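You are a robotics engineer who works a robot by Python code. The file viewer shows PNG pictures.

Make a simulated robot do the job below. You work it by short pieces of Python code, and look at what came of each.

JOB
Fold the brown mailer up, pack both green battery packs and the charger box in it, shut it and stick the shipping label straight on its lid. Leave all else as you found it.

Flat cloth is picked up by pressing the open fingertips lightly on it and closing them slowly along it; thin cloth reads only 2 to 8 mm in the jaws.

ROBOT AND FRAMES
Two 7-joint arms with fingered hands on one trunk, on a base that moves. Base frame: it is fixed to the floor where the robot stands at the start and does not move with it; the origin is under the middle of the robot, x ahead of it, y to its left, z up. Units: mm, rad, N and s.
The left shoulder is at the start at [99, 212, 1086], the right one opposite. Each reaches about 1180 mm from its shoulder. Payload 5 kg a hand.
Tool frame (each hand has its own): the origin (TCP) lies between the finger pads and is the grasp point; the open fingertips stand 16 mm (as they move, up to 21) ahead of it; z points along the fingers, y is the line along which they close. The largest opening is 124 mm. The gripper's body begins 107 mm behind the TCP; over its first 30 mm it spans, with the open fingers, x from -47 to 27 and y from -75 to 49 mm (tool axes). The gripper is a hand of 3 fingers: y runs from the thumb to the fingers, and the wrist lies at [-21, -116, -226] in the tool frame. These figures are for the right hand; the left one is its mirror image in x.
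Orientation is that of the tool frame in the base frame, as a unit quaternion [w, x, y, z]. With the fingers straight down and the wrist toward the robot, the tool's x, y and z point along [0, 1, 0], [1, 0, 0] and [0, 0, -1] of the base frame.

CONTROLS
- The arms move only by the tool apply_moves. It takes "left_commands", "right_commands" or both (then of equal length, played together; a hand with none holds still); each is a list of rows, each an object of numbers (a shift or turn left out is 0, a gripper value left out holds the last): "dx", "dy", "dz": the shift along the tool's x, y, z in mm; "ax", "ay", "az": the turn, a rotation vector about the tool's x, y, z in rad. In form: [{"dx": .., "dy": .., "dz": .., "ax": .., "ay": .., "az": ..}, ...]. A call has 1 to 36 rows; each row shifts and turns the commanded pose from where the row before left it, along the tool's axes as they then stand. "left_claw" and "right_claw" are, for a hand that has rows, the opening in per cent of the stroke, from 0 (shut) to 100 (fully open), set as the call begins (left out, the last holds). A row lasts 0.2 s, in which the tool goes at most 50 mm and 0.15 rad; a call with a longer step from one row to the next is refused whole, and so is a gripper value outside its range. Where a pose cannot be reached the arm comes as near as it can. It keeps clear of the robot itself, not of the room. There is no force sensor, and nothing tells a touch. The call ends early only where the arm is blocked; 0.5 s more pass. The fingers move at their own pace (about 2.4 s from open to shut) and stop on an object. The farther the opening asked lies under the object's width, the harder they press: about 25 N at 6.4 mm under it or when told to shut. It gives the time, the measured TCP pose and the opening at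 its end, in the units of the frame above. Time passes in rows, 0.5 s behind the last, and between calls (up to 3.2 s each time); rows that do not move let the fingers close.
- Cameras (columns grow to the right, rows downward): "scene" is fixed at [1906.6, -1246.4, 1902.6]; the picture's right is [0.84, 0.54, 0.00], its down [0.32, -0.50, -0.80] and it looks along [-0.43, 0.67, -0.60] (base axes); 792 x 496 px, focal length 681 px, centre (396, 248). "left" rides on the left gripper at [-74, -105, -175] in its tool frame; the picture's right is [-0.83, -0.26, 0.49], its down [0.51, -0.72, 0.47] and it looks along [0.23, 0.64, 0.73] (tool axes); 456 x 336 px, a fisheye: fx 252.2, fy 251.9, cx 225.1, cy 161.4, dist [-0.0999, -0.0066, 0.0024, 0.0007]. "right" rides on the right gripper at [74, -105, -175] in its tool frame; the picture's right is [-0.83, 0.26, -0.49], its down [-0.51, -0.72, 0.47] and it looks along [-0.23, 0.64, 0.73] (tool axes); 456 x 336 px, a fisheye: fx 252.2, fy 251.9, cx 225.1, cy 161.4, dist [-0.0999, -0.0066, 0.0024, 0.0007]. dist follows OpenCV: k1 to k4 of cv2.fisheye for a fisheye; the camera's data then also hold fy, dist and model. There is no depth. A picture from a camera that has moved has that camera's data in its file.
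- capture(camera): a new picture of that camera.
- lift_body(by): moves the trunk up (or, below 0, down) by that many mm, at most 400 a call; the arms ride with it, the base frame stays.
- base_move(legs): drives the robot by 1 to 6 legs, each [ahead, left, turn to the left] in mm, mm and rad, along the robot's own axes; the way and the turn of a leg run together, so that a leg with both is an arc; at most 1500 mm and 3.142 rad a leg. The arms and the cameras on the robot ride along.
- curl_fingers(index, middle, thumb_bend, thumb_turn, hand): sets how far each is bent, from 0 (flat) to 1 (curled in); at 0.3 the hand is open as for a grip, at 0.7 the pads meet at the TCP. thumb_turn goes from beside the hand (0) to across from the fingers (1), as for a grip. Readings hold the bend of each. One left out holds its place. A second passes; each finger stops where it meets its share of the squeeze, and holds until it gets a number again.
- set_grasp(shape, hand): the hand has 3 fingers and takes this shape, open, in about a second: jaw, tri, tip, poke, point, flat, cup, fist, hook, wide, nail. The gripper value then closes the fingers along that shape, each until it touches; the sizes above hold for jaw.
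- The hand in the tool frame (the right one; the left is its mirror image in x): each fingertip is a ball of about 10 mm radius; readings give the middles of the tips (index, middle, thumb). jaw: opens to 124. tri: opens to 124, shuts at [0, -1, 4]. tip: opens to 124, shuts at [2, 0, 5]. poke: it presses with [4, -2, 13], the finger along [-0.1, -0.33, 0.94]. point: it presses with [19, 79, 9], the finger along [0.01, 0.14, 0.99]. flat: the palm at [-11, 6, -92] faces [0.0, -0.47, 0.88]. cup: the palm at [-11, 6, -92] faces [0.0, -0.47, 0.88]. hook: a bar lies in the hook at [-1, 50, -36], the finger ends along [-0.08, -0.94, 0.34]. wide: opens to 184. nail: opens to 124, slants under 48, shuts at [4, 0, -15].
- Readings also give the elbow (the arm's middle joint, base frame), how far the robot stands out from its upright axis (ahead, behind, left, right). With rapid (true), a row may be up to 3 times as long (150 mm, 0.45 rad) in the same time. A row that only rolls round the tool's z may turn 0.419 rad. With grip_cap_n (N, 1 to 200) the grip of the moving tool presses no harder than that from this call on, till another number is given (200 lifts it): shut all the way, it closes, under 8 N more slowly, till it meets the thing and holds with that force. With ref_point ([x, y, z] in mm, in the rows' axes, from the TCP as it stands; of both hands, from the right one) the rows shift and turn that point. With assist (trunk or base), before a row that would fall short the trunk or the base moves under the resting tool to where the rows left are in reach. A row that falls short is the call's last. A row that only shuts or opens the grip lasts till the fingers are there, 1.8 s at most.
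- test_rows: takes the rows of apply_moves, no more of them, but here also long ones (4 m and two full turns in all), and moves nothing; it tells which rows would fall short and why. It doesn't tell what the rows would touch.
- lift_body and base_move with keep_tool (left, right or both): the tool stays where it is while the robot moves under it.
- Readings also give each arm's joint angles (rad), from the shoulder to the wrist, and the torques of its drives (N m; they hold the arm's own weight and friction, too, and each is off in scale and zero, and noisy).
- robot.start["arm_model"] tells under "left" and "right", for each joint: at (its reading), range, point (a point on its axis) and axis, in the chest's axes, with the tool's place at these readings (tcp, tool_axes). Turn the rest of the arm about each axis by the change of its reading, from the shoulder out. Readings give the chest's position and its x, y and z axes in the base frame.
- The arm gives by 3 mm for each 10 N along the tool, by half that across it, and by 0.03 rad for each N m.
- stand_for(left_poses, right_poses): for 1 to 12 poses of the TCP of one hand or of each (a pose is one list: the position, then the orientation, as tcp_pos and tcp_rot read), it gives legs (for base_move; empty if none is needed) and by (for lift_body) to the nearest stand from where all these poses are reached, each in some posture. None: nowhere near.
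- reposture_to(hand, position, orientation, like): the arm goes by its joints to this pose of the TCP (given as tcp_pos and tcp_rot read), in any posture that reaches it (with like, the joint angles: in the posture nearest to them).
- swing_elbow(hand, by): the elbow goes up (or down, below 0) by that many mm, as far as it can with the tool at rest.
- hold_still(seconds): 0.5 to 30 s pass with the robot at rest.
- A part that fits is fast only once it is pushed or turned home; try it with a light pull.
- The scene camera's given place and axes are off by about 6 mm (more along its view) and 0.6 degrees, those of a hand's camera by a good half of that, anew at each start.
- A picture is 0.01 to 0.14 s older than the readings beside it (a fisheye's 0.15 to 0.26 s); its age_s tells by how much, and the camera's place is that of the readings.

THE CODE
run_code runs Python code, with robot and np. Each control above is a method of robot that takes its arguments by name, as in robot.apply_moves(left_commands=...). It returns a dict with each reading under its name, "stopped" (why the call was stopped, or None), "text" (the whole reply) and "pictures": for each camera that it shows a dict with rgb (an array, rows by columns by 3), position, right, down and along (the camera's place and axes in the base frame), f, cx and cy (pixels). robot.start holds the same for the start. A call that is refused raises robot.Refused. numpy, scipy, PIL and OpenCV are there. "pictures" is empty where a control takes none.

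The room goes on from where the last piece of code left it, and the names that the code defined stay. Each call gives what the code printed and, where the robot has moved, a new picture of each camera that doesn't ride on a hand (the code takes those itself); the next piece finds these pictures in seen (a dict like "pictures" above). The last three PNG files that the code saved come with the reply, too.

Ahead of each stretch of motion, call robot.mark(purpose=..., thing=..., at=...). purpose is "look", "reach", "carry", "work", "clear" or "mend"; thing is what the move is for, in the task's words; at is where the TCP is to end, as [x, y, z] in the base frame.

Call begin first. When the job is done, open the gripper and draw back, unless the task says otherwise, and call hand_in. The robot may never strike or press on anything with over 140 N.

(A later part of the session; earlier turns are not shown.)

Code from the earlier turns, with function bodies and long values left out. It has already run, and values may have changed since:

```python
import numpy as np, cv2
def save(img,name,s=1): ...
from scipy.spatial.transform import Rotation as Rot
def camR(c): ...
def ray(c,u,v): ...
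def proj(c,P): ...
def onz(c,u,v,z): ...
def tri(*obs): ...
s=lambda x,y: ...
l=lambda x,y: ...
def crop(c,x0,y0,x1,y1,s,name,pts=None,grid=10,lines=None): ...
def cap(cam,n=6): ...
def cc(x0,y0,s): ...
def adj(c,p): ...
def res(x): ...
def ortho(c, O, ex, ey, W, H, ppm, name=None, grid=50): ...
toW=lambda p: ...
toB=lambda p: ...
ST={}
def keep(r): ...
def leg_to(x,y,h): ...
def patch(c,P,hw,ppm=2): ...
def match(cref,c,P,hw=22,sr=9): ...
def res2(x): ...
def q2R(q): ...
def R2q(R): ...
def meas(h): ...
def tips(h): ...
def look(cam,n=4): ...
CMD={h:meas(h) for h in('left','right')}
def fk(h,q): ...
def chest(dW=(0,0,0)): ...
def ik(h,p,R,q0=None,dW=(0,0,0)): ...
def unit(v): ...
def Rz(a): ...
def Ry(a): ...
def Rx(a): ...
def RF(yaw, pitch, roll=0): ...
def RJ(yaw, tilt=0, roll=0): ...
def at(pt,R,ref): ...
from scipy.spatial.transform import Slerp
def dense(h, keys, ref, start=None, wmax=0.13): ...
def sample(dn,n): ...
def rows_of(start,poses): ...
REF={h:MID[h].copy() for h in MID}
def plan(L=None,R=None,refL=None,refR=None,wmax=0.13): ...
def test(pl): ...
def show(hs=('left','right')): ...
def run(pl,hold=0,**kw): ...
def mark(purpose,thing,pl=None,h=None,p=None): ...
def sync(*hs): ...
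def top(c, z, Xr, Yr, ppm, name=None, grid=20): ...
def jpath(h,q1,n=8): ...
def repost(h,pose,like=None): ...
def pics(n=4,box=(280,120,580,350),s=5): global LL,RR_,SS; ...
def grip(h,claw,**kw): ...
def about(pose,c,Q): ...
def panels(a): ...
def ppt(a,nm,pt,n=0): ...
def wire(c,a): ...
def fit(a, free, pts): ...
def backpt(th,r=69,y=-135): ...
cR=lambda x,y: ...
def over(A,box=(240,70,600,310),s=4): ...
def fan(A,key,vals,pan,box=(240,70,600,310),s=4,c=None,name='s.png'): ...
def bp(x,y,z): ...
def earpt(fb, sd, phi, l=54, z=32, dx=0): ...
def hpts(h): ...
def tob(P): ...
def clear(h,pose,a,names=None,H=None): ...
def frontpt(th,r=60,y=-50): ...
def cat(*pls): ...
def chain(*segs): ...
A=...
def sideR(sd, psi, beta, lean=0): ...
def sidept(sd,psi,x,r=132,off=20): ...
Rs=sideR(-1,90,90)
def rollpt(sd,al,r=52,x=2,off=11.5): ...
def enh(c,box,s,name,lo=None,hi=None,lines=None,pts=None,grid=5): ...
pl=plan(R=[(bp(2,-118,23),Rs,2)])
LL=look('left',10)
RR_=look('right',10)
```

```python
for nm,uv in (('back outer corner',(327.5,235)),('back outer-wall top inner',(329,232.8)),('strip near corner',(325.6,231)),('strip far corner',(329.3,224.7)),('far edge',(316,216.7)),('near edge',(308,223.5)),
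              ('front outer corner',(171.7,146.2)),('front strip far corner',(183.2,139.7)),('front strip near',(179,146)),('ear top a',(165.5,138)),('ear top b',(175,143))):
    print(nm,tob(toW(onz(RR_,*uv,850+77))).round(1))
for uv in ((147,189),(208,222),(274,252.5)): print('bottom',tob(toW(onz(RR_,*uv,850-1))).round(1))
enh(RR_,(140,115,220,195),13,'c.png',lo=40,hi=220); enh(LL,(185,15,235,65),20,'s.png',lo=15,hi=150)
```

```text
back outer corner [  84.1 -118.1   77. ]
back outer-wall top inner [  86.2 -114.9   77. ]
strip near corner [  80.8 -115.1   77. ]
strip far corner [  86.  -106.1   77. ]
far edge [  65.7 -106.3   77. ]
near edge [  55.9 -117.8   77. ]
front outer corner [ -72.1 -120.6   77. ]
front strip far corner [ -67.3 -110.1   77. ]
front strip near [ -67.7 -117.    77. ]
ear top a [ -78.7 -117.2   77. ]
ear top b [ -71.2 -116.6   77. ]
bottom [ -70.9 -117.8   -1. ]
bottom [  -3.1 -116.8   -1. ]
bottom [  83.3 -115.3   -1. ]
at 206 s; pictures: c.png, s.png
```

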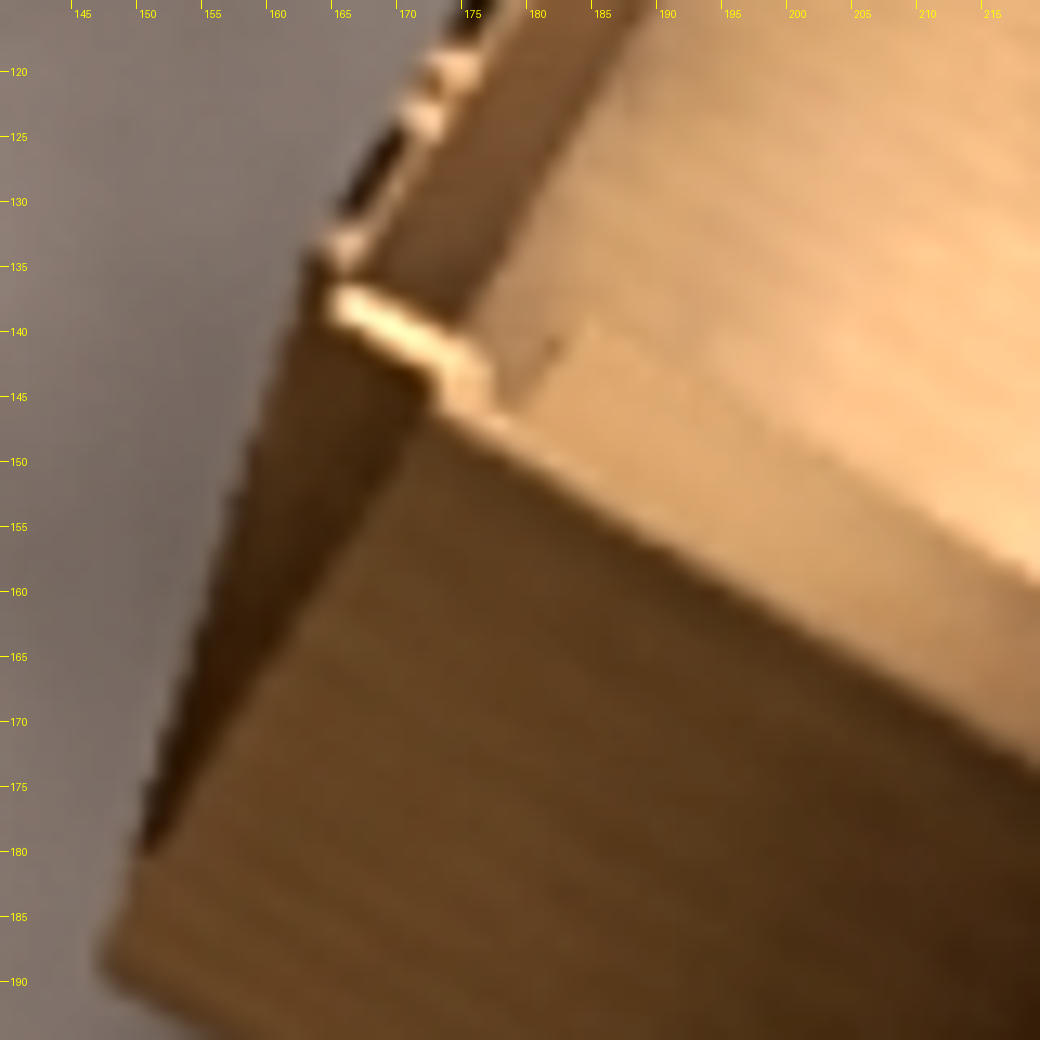

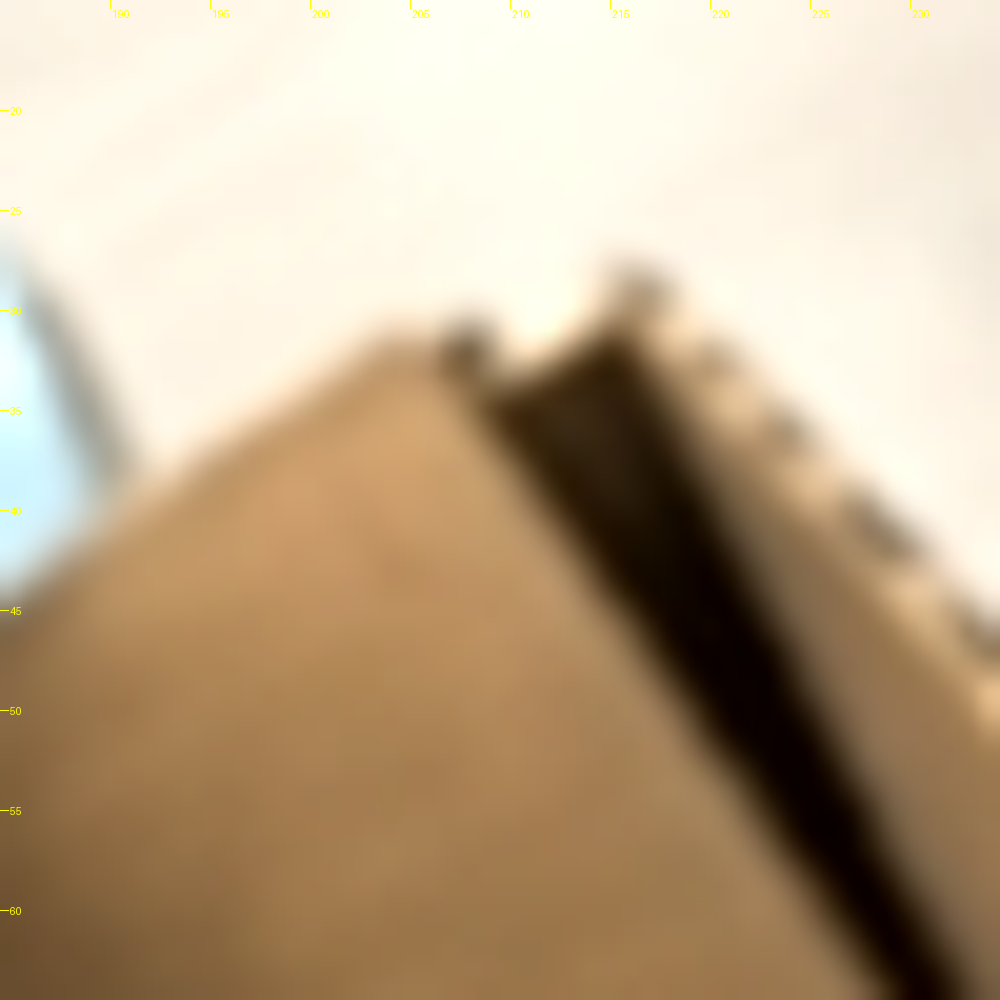

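```python
def jpts(h,w=124):
    t=w/2+10; S=[]
    for x in (9,-16): S+=[(x,t,4.5,10),(x,0.85*t+17,-22,12),(x,0.5*t+41,-52,13),(x,38,-100,15)]
    S+=[(0,-t,2,10),(0,-0.85*t-12,-28,13),(0,-0.5*t-32,-60,17),(0,-52,-110,22)]
    S+=[(8,10,-115,18),(-28,10,-115,18),(3,-30,-140,24),(-25,-35,-140,24),(-21,-90,-175,38),(-21,-116,-226,58),(74,-105,-175,18)]
    S=np.array(S,float)
    if h=='left': S[:,0]*=-1
    return S[:,:3],S[:,3]
def chk(h,pl,a,w=124,step=1,names=None,ref=None):
    for ps in pl[h][::-1][::step][::-1]:
        c=clear(h,ps,a,names,jpts(h,w)); ks=sorted(c,key=lambda k:c[k][0])[:3]; P,rad=jpts(h,w); Q=ps[0]+P@ps[1].T
        print(tob(ps[0]+ps[1]@(REF[h] if ref is None else ref)).round(),[(k,)+c[k] for k in ks],'low',round((Q[:,2]-rad).min()))
A.update(B=83,F=85,OR=90,IR=158,BR=90,FR=90)
Rp=RJ(0,0,0); Rp=Rx(-68)@Rp; print(Rp.round(2))
sl=Slerp([0,1],Rot.from_matrix([CMD['left'][1],Rp])); Ri=lambda f:sl(f).as_matrix()
KL=[(bp(6,85,40),Ri(0.03),25),(bp(0,170,85),Ri(0.35),45),(bp(30,232,95),Ri(0.75),45),(bp(80,222,88),Rp,40),(bp(83,165,68),Rp,35),(bp(82.6,118,51),Rp,25)]
pl=plan(L=KL); test(pl); chk('left',pl,A,87)
q=ST['left_joint angles']
for p,R in pl['left'][::3]:
    q,e,pts=ik('left',p,R,q); print(q.round(2),round(e,1),'elbow',pts[3].round(),'wrist',pts[5].round())
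```

```text
[[ 0.   1.   0. ]
 [ 0.4  0.  -0.9]
 [-0.9  0.  -0.4]]
19 rows: every row is in reach
left fingertips at the last pose, as now bent (base frame): [[1309.0, -28.0, 909.0], [1318.0, -30.0, 886.0], [1340.0, 75.0, 900.0]]
[ 6. 82. 35.] [('OL', 20, 8), ('base', 22, 4), ('DL', 36, 16)] low 21
[ 5. 95. 51.] [('OL', 33, 8), ('lid', 37, 13), ('DL', 37, 13)] low 34
[  3. 114.  63.] [('DL', 34, 13), ('lid', 38, 13), ('B', 40, 5)] low 44
[  1. 135.  74.] [('DL', 31, 13), ('lid', 33, 6), ('B', 40, 5)] low 52
[  0. 156.  81.] [('DL', 27, 6), ('lid', 28, 6), ('B', 39, 4)] low 58
[  0. 172.  85.] [('DL', 21, 6), ('lid', 35, 6), ('B', 39, 4)] low 61
[  2. 186.  88.] [('DL', 14, 6), ('BL', 38, 4), ('B', 44, 4)] low 63
[  5. 201.  91.] [('DL', 10, 6), ('BL', 35, 4), ('B', 54, 4)] low 65
[ 11. 214.  93.] [('DL', 22, 2), ('BL', 34, 4), ('B', 66, 4)] low 68
[ 17. 224.  94.] [('DL', 26, 1), ('BL', 34, 4), ('IL', 69, 8)] low 70
[ 25. 231.  95.] [('DL', 32, 1), ('BL', 34, 4), ('IL', 72, 8)] low 72
[ 33. 232.  95.] [('DL', 33, 0), ('BL', 34, 4), ('IL', 74, 8)] low 74
[ 49. 231.  94.] [('BL', 34, 4), ('DL', 36, 0), ('IL', 75, 8)] low 75
[ 67. 228.  92.] [('BL', 40, 4), ('DL', 46, 0), ('IL', 76, 8)] low 70
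[ 79. 223.  89.] [('BL', 44, 4), ('DL', 56, 0), ('IL', 77, 8)] low 63
[ 82. 198.  79.] [('BL', 33, 4), ('DL', 50, 0), ('OL', 68, 8)] low 53
[ 83. 165.  68.] [('BL', 34, 0), ('DL', 44, 0), ('B', 54, 0)] low 41
[ 83. 141.  60.] [('BL', 37, 0), ('DL', 42, 0), ('B', 43, 0)] low 33
[ 83. 118.  51.] [('BL', 26, 7), ('DL', 39, 12), ('base', 40, 8)] low 24
[ 1.5  0.9 -1.4  1.8  1.7 -1.  -0.8] 0.0 elbow [-338.  505.  300.] wrist [-48. 172. 255.]
[ 1.4  1.1 -1.3  1.8  2.  -0.9 -0.7] 0.0 elbow [-393.  550.  313.] wrist [-55. 269. 263.]
[ 1.4  1.2 -1.2  1.8  2.2 -0.8 -0.7] 0.0 elbow [-447.  580.  321.] wrist [-74. 355. 240.]
[ 1.2  1.2 -1.2  1.8  2.5 -0.7 -0.6] 0.0 elbow [-481.  594.  323.] wrist [-93. 414. 208.]
[ 1.2  1.2 -1.1  1.7  2.7 -0.5 -0.5] 0.0 elbow [-491.  595.  314.] wrist [-107.  423.  176.]
[ 1.1  1.2 -1.2  1.8  2.8 -0.3 -0.3] 0.0 elbow [-475.  583.  292.] wrist [-110.  380.  144.]
[ 1.2  1.1 -1.3  1.8  2.7 -0.1 -0.3] 0.0 elbow [-438.  557.  265.] wrist [-110.  300.  116.]
at 206 s; pictures: scene
```

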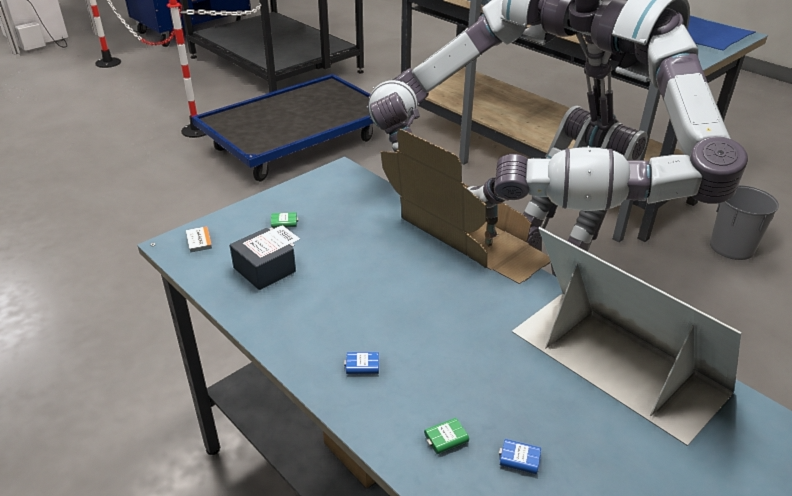

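```python
pl=plan(L=KL,R=[(bp(1,-117,28),Rs,1)])
pl['right']=plan(R=[(bp(1,-117,28),Rs,1.5)])['right']; pl['right']+= [pl['right'][-1]]*(len(pl['left'])-len(pl['right']))
mark('mend','back wall of the mailer',pl,'left'); r=run(pl,left_claw=40); print([tob(t).round(1) for t in tips('right')],[tob(t).round(1) for t in tips('left')])
pics(); over(A)
```

```text
t 210.7 rows 19
left tcp [ 4.8 81.3 52.5] off [-1.1 -1.2  1.5] rot mrad [-2.2 -3.3  2.7] ref off [-1.1 -1.2  1.5] w 49.5 [0.54, 0.54, 0.54, 1.0]
   tips [[39.3, 73.9, 58.2], [39.7, 82.4, 36.5], [-31.3, 77.8, 51.0]] elbow [-450.  554.  242.] q [1.07, 1.065, -1.115, 1.798, 2.318, -0.171, 0.059]
right tcp [ -78.8 -150.7   35.5] off [-2.7  1.7  7.5] rot mrad [12.8  0.2  3.2] ref off [-2.7  1.7  7.5] w 29.3 [0.56, 0.56, 0.65, 1.0]
   tips [[-86.6, -119.6, 29.8], [-63.0, -119.0, 31.7], [-79.7, -163.6, 33.4]] elbow [-386. -538.  132.] q [1.044, 0.63, -0.693, 1.848, 1.382, -1.442, -0.768]
[array([ -9.6, -84.2,  29.8]), array([ 14. , -83.6,  31.7]), array([  -2.6, -128.1,   33.4])] [array([116. , 109.5,  58.2]), array([116.5, 117.9,  36.5]), array([ 45.4, 113.3,  51. ])]
at 211 s; pictures: scene, s.png, l.png
```

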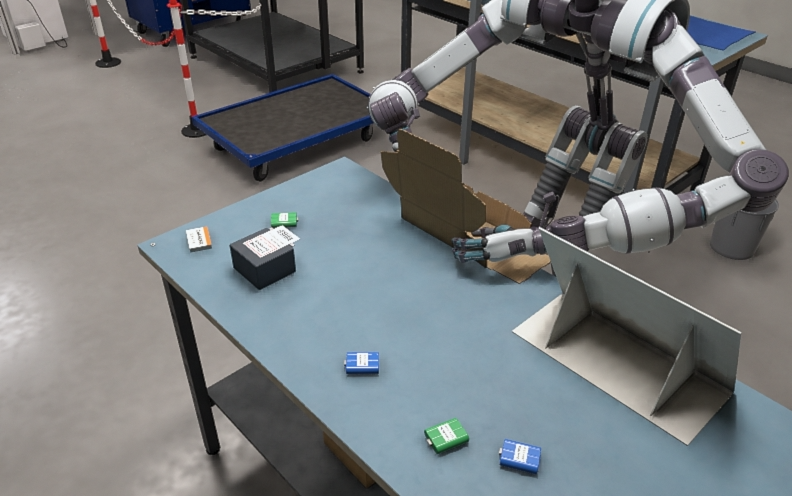

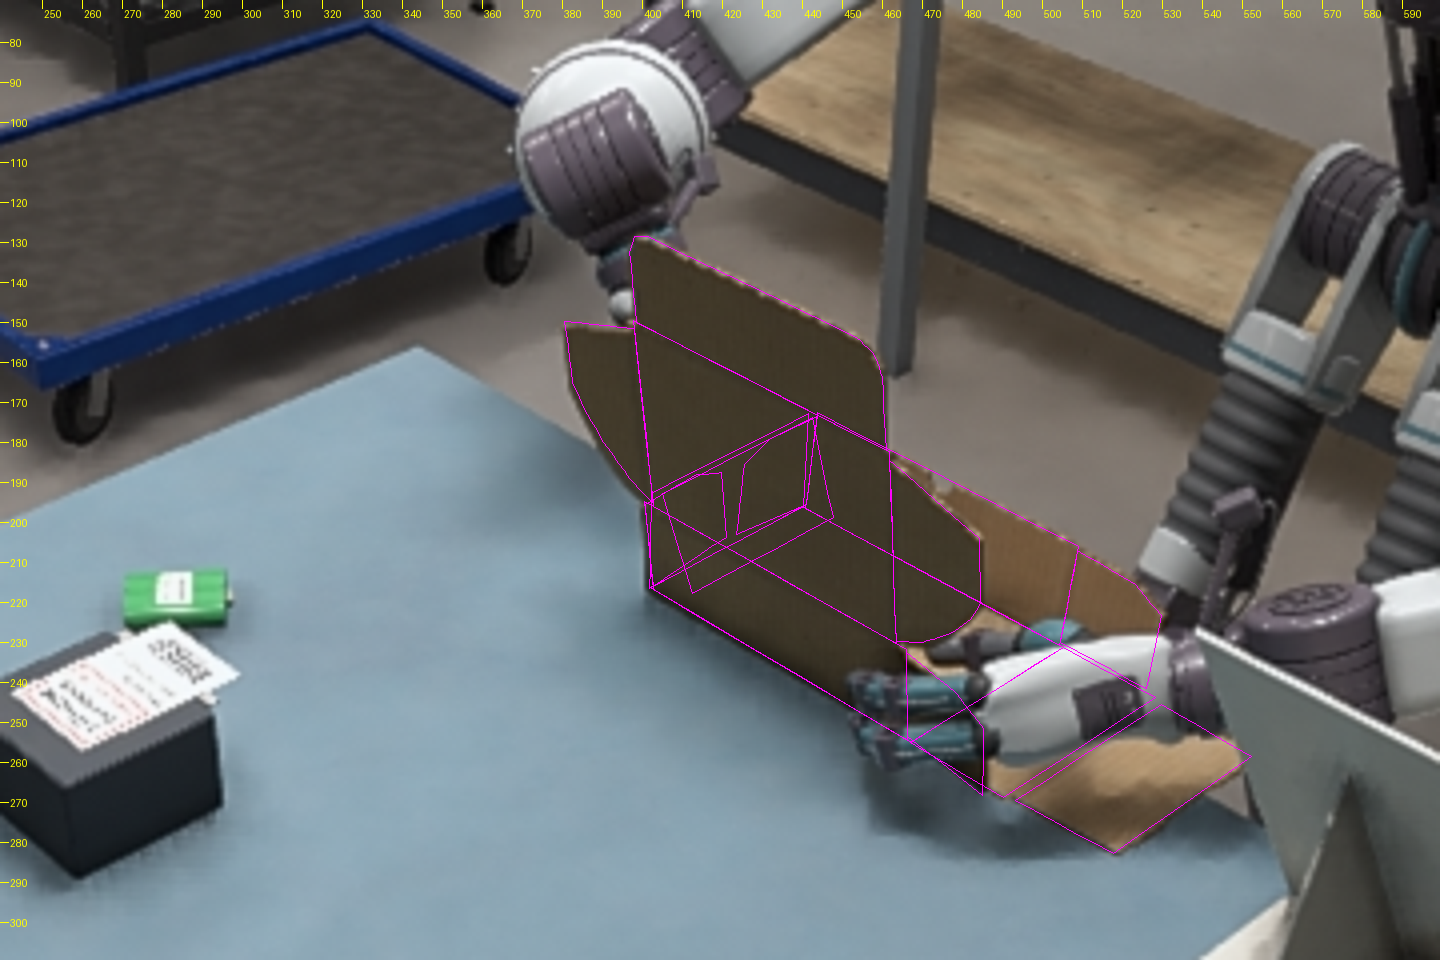

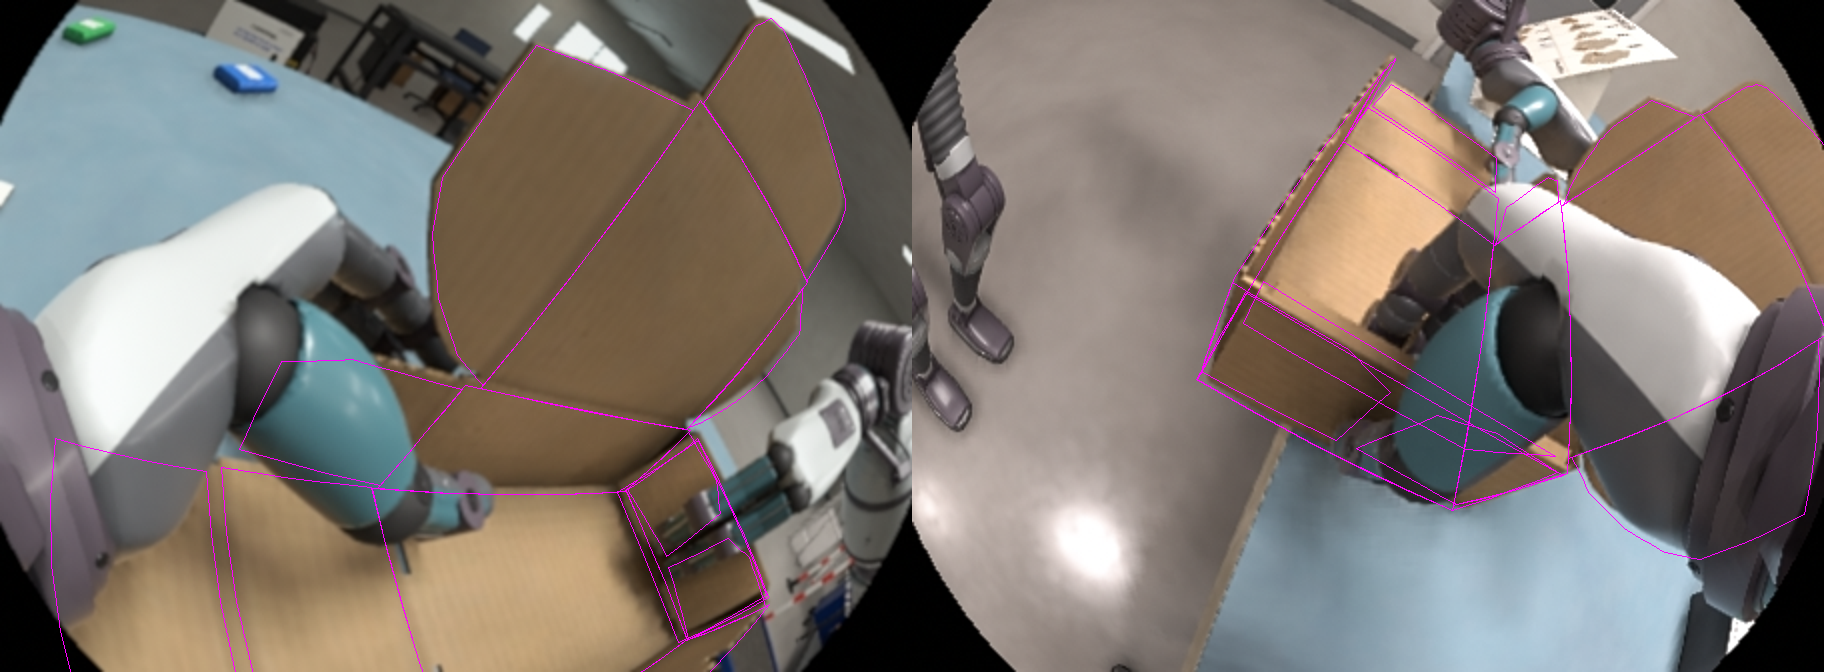

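```python
mark('mend','back wall of the mailer',p=bp(75,118,48))
grip('left',0,grip_cap_n=22)
pl=plan(L=[(bp(83,118,48),Rp,2)],R=[(bp(1,-117,34),Rs,3)]); r=run(pl)
r=keep(robot.curl_fingers(index=0.38,middle=0.38,hand='right')); show(['right']); print([tob(t).round(1) for t in tips('right')])
pl=plan(L=[(bp(75.5,118,48),Ry(-6)@Rp,2)]); r=run(pl); print([tob(t).round(1) for t in tips('left')])
pics(); over(dict(A,B=90,IR=140))
```

```text
left tcp [ 4.5 81.3 52.7] off [-1.4 -1.2  1.7] rot mrad [ 0.6 -2.9  2.7] ref off [-1.4 -1.2  1.7] w 2.1 [0.7, 0.7, 0.72, 1.0]
   tips [[16.5, 74.4, 58.9], [13.7, 83.8, 37.8], [-1.7, 78.4, 52.2]] elbow [-452.  553.  240.] q [1.072, 1.066, -1.117, 1.799, 2.316, -0.169, 0.061]
t 214.9 rows 2
left tcp [ 7.  82.4 51.1] off [ 0.7 -0.1  3.1] rot mrad [-2.2 -3.3  2.7] ref off [ 0.7 -0.1  3.1] w 2.1 [0.7, 0.7, 0.72, 1.0]
   tips [[17.8, 75.5, 56.5], [16.2, 84.9, 36.2], [0.8, 79.6, 50.6]] elbow [-451.  552.  240.] q [1.063, 1.061, -1.105, 1.794, 2.318, -0.176, 0.054]
right tcp [ -78.3 -151.6   36.1] off [-2.3  0.8  2.1] rot mrad [8.4 1.  2. ] ref off [-2.3  0.8  2.1] w 28.6 [0.56, 0.56, 0.65, 1.0]
   tips [[-86.3, -121.1, 30.9], [-62.0, -121.0, 32.0], [-78.0, -164.0, 33.9]] elbow [-385. -536.  131.] q [1.049, 0.628, -0.695, 1.847, 1.382, -1.447, -0.766]
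right tcp [ -77.6 -152.4   32.8] off [-1.6  0.1 -1.2] rot mrad [4.  1.9 0.4] ref off [-1.6  0.1 -1.2] w 58.9 [0.37, 0.36, 0.67, 1.0]
   tips [[-85.4, -92.6, 28.2], [-61.0, -91.0, 30.3], [-77.3, -164.7, 30.6]] elbow [-385. -536.  131.] q [1.047, 0.628, -0.696, 1.847, 1.377, -1.447, -0.764]
[array([ -8.4, -57.2,  28.2]), array([ 16. , -55.5,  30.3]), array([  -0.3, -129.3,   30.6])]
t 217.5 rows 4
left tcp [-0.4 82.6 52.1] off [0.9 0.1 4.1] rot mrad [-5.8  1.   8.8] ref off [0.9 0.1 4.1] w 2.3 [0.7, 0.7, 0.72, 1.0]
   tips [[9.8, 75.8, 58.6], [10.3, 85.1, 38.2], [-7.3, 80.3, 51.7]] elbow [-476.  544.  205.] q [0.887, 1.025, -0.906, 1.808, 2.334, -0.185, -0.105]
[array([ 86.6, 111.3,  58.6]), array([ 87. , 120.6,  38.2]), array([ 69.5, 115.8,  51.7])]
at 217 s; pictures: scene, s.png, l.png
```

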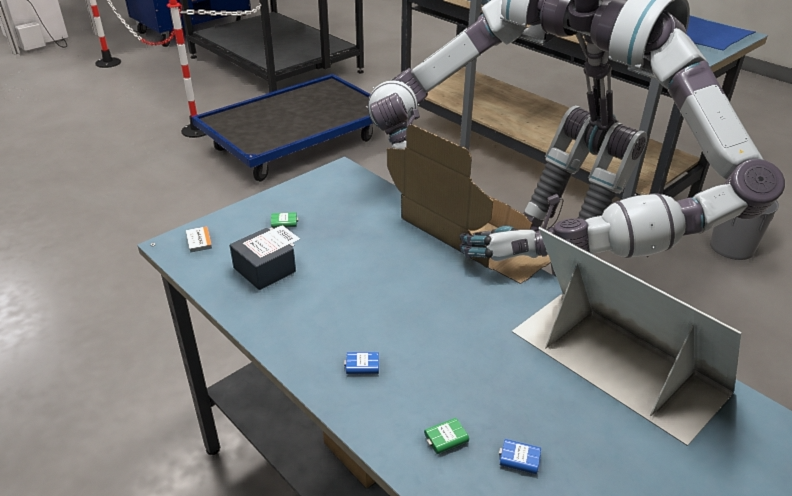

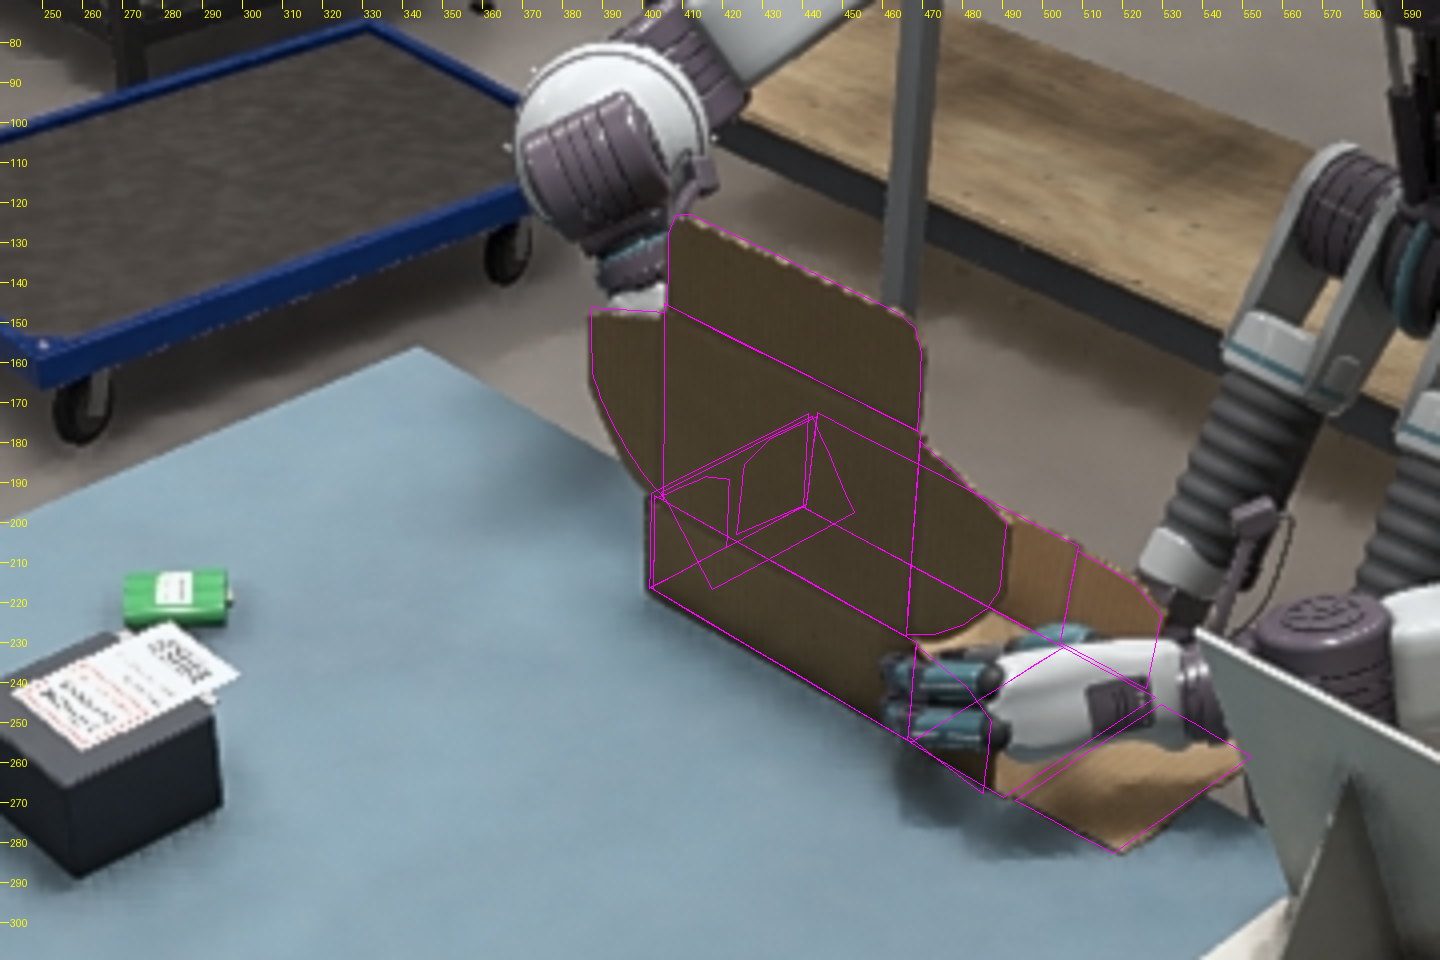

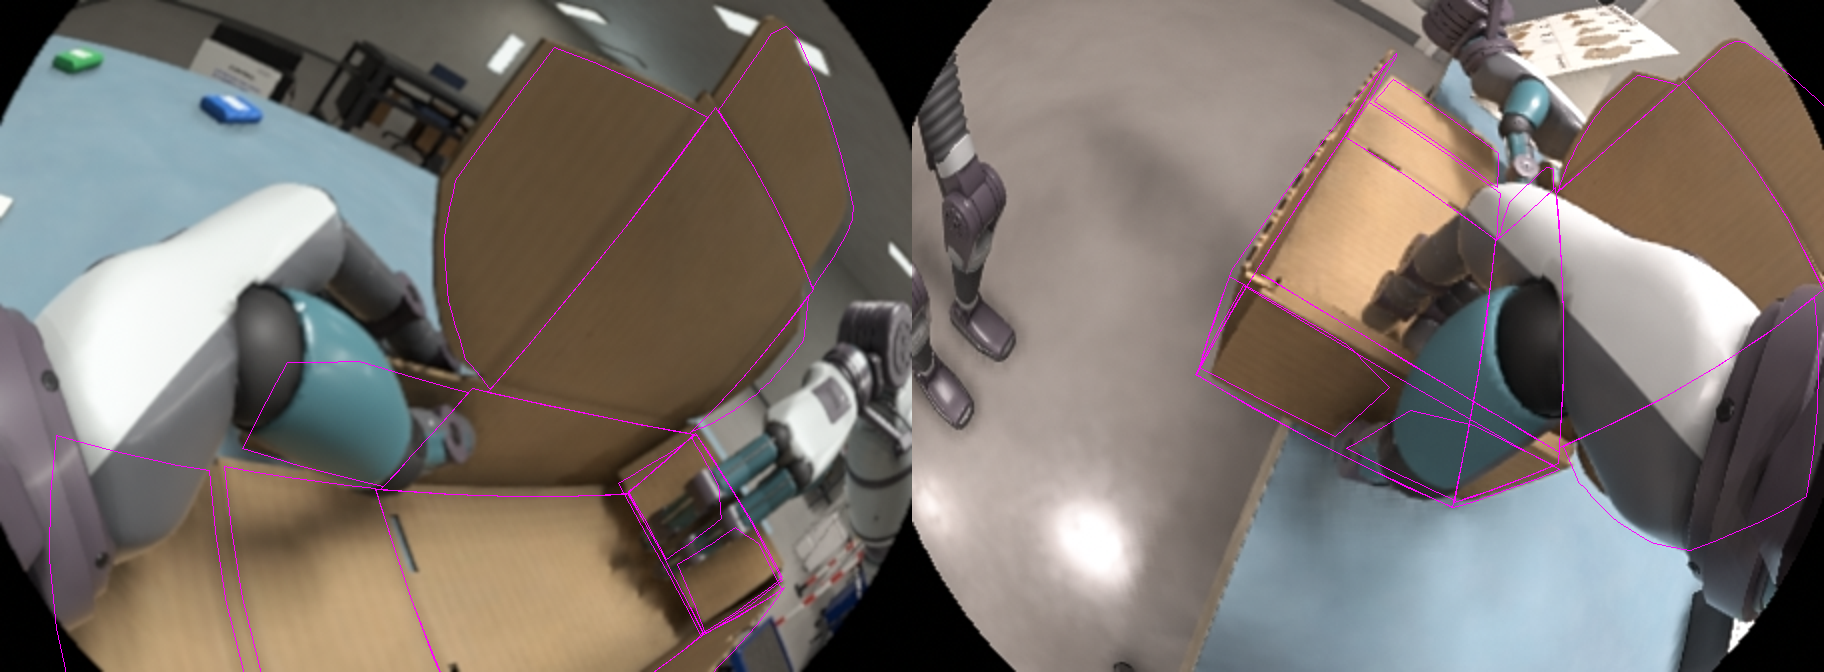

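```python
A['B']=89.5
pl=plan(R=[(bp(2,-116,27),Rs,4)]); mark('work','inner right side wall of the mailer',pl); r=run(pl)
r=keep(robot.curl_fingers(index=0.72,middle=0.72,hand='right')); print(r['time_s'],[ln for ln in r['text'].split('\n') if ln.split(':')[0] not in r]); show(); print([tob(t).round(1) for t in tips('right')])
pics(); crop(RR_,120,100,340,300,5,'c.png'); crop(LL,280,180,420,336,6,'s.png')
```

```text
t 218.4 rows 2
right tcp [ -76.8 -152.5   26.1] off [-1.7 -1.1 -0.9] rot mrad [3.7 4.7 0.4] ref off [-1.7 -1.1 -0.9] w 57.4 [0.38, 0.38, 0.67, 1.0]
   tips [[-84.4, -94.3, 20.2], [-60.9, -93.1, 20.2], [-76.2, -165.1, 23.2]] elbow [-384. -535.  132.] q [1.042, 0.625, -0.702, 1.836, 1.372, -1.44, -0.775]
219.7 []
left tcp [-0.5 82.5 52.3] off [ 0.8 -0.   4.3] rot mrad [-7.6  2.5  7.7] ref off [ 0.8 -0.   4.3] w 2.2 [0.7, 0.7, 0.72, 1.0]
   tips [[9.8, 75.7, 58.8], [10.2, 84.9, 38.3], [-7.9, 79.5, 50.9]] elbow [-480.  546.  203.] q [0.885, 1.023, -0.902, 1.806, 2.335, -0.187, -0.106]
right tcp [ -76.9 -152.1   25.6] off [-1.8 -0.6 -1.4] rot mrad [2.5 3.2 3.2] ref off [-1.8 -0.6 -1.4] w 46.2 [0.45, 0.51, 0.67, 1.0]
   tips [[-85.6, -104.4, 18.9], [-57.0, -114.8, 19.3], [-75.7, -165.9, 22.8]] elbow [-384. -535.  132.] q [1.042, 0.625, -0.702, 1.836, 1.37, -1.44, -0.775]
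[array([ -8.6, -69. ,  18.9]), array([ 20. , -79.4,  19.3]), array([   1.4, -130.4,   22.8])]
at 220 s; pictures: scene, l.png, c.png, s.png
```

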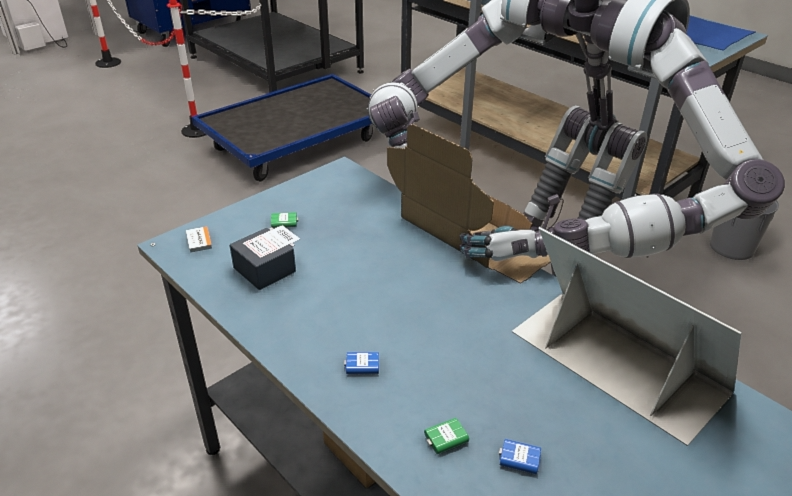

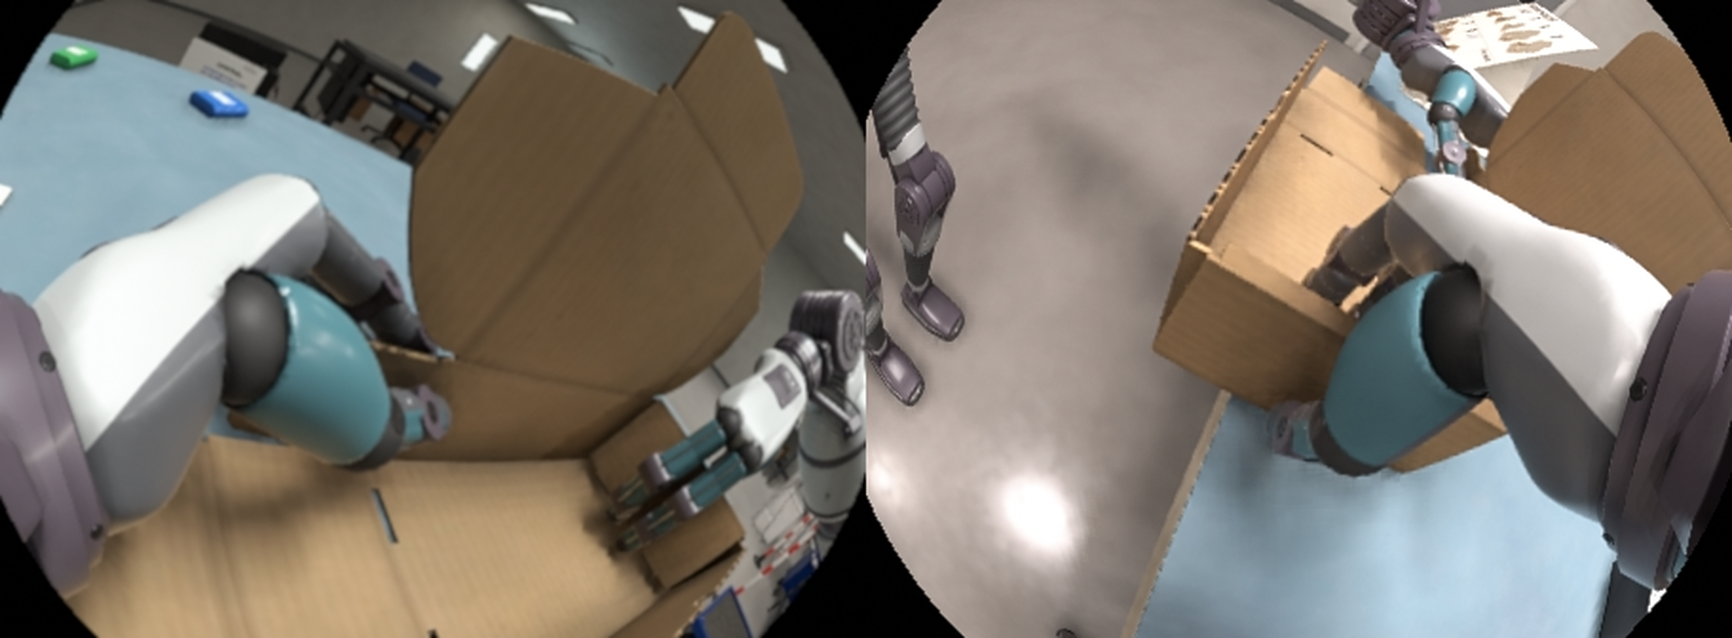

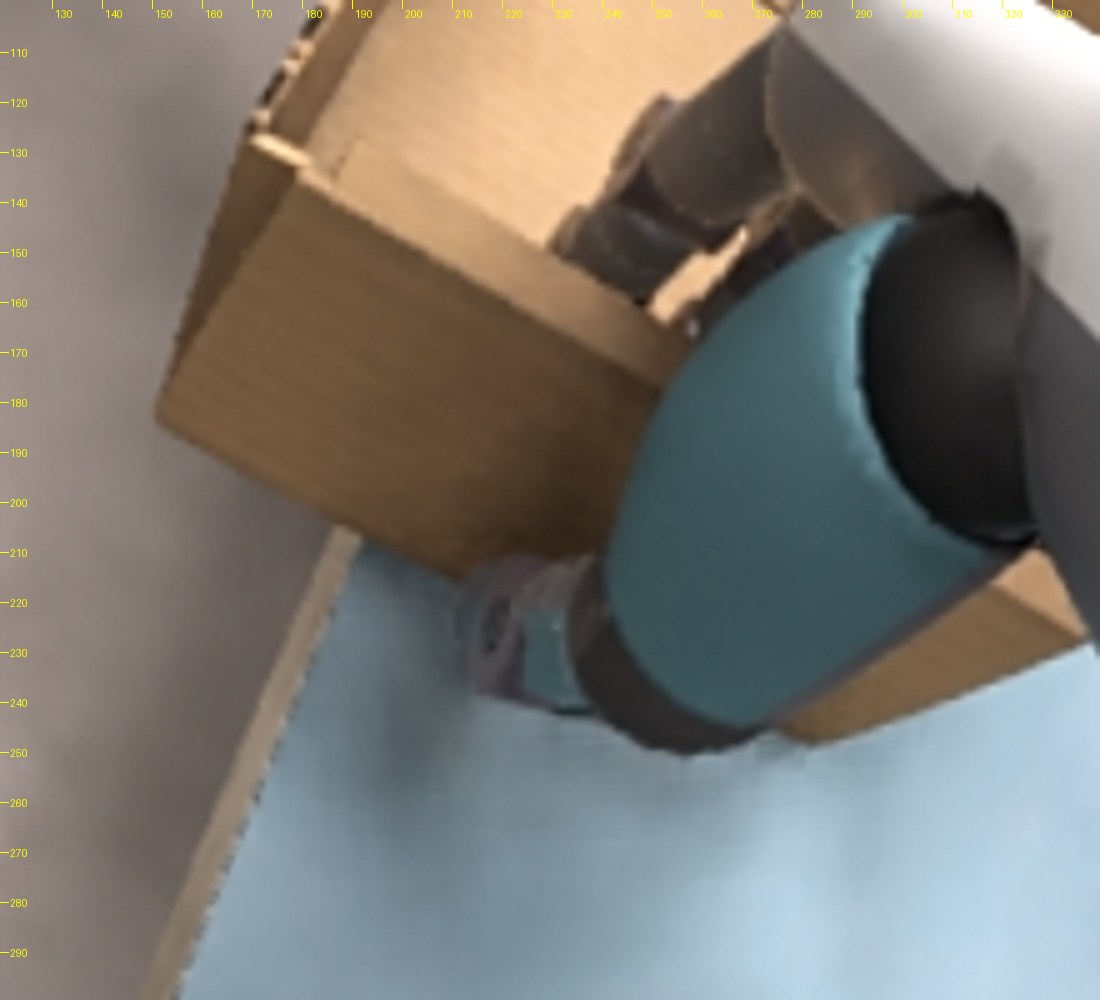

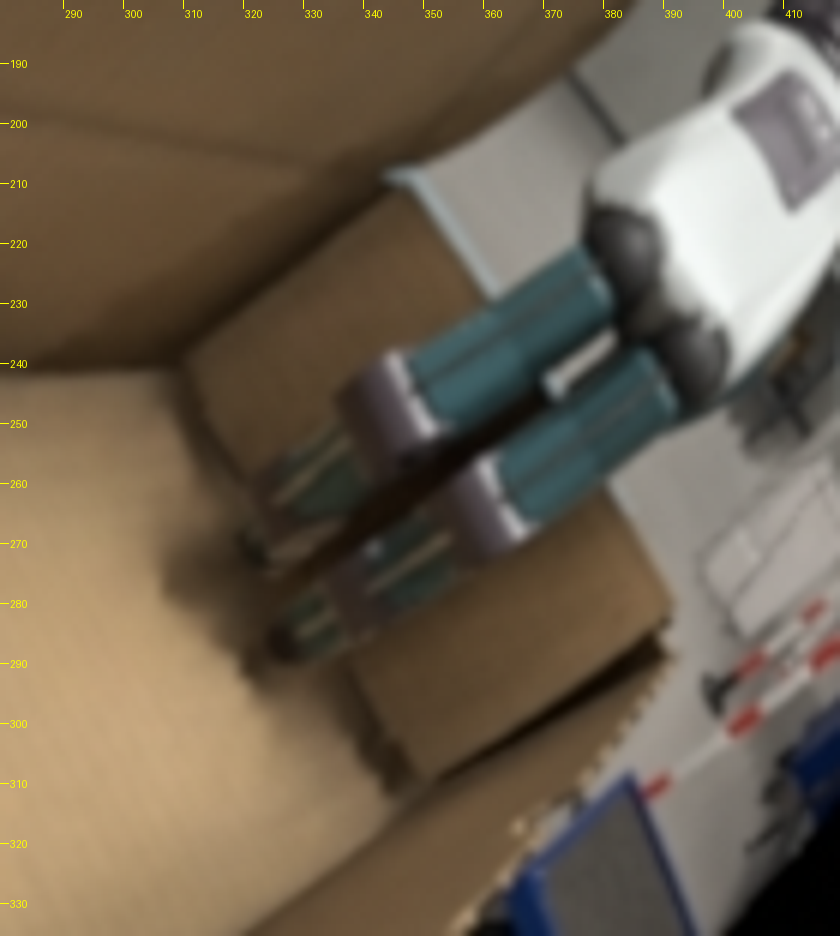

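```python
r=keep(robot.apply_moves(right_commands=[dict(dx=0)]*6,right_claw=0)); print(r['time_s'],[ln for ln in r['text'].split('\n') if ln.split(':')[0] not in r]); show(); print([tob(t).round(1) for t in tips('right')])
pics(); crop(RR_,120,100,340,300,5,'c.png'); crop(LL,280,180,420,336,6,'s.png')
```

```text
221.6 []
left tcp [-0.7 82.  51.4] off [ 0.6 -0.5  3.4] rot mrad [-8.6  2.8  4.7] ref off [ 0.6 -0.5  3.4] w 2.0 [0.7, 0.7, 0.71, 1.0]
   tips [[9.5, 75.2, 57.9], [10.0, 84.4, 37.4], [-8.1, 79.1, 50.0]] elbow [-478.  543.  204.] q [0.887, 1.023, -0.906, 1.808, 2.334, -0.185, -0.105]
right tcp [ -76.9 -152.1   25.9] off [-1.8 -0.6 -1.1] rot mrad [4.  1.9 3.2] ref off [-1.8 -0.6 -1.1] w 43.8 [0.55, 0.54, 0.58, 1.0]
   tips [[-86.8, -119.9, 20.4], [-61.2, -117.9, 21.3], [-76.6, -180.7, 23.0]] elbow [-384. -535.  132.] q [1.042, 0.625, -0.702, 1.836, 1.37, -1.44, -0.775]
[array([ -9.7, -84.5,  20.4]), array([ 15.9, -82.5,  21.3]), array([   0.5, -145.3,   23. ])]
at 222 s; pictures: scene, l.png, c.png, s.png
```

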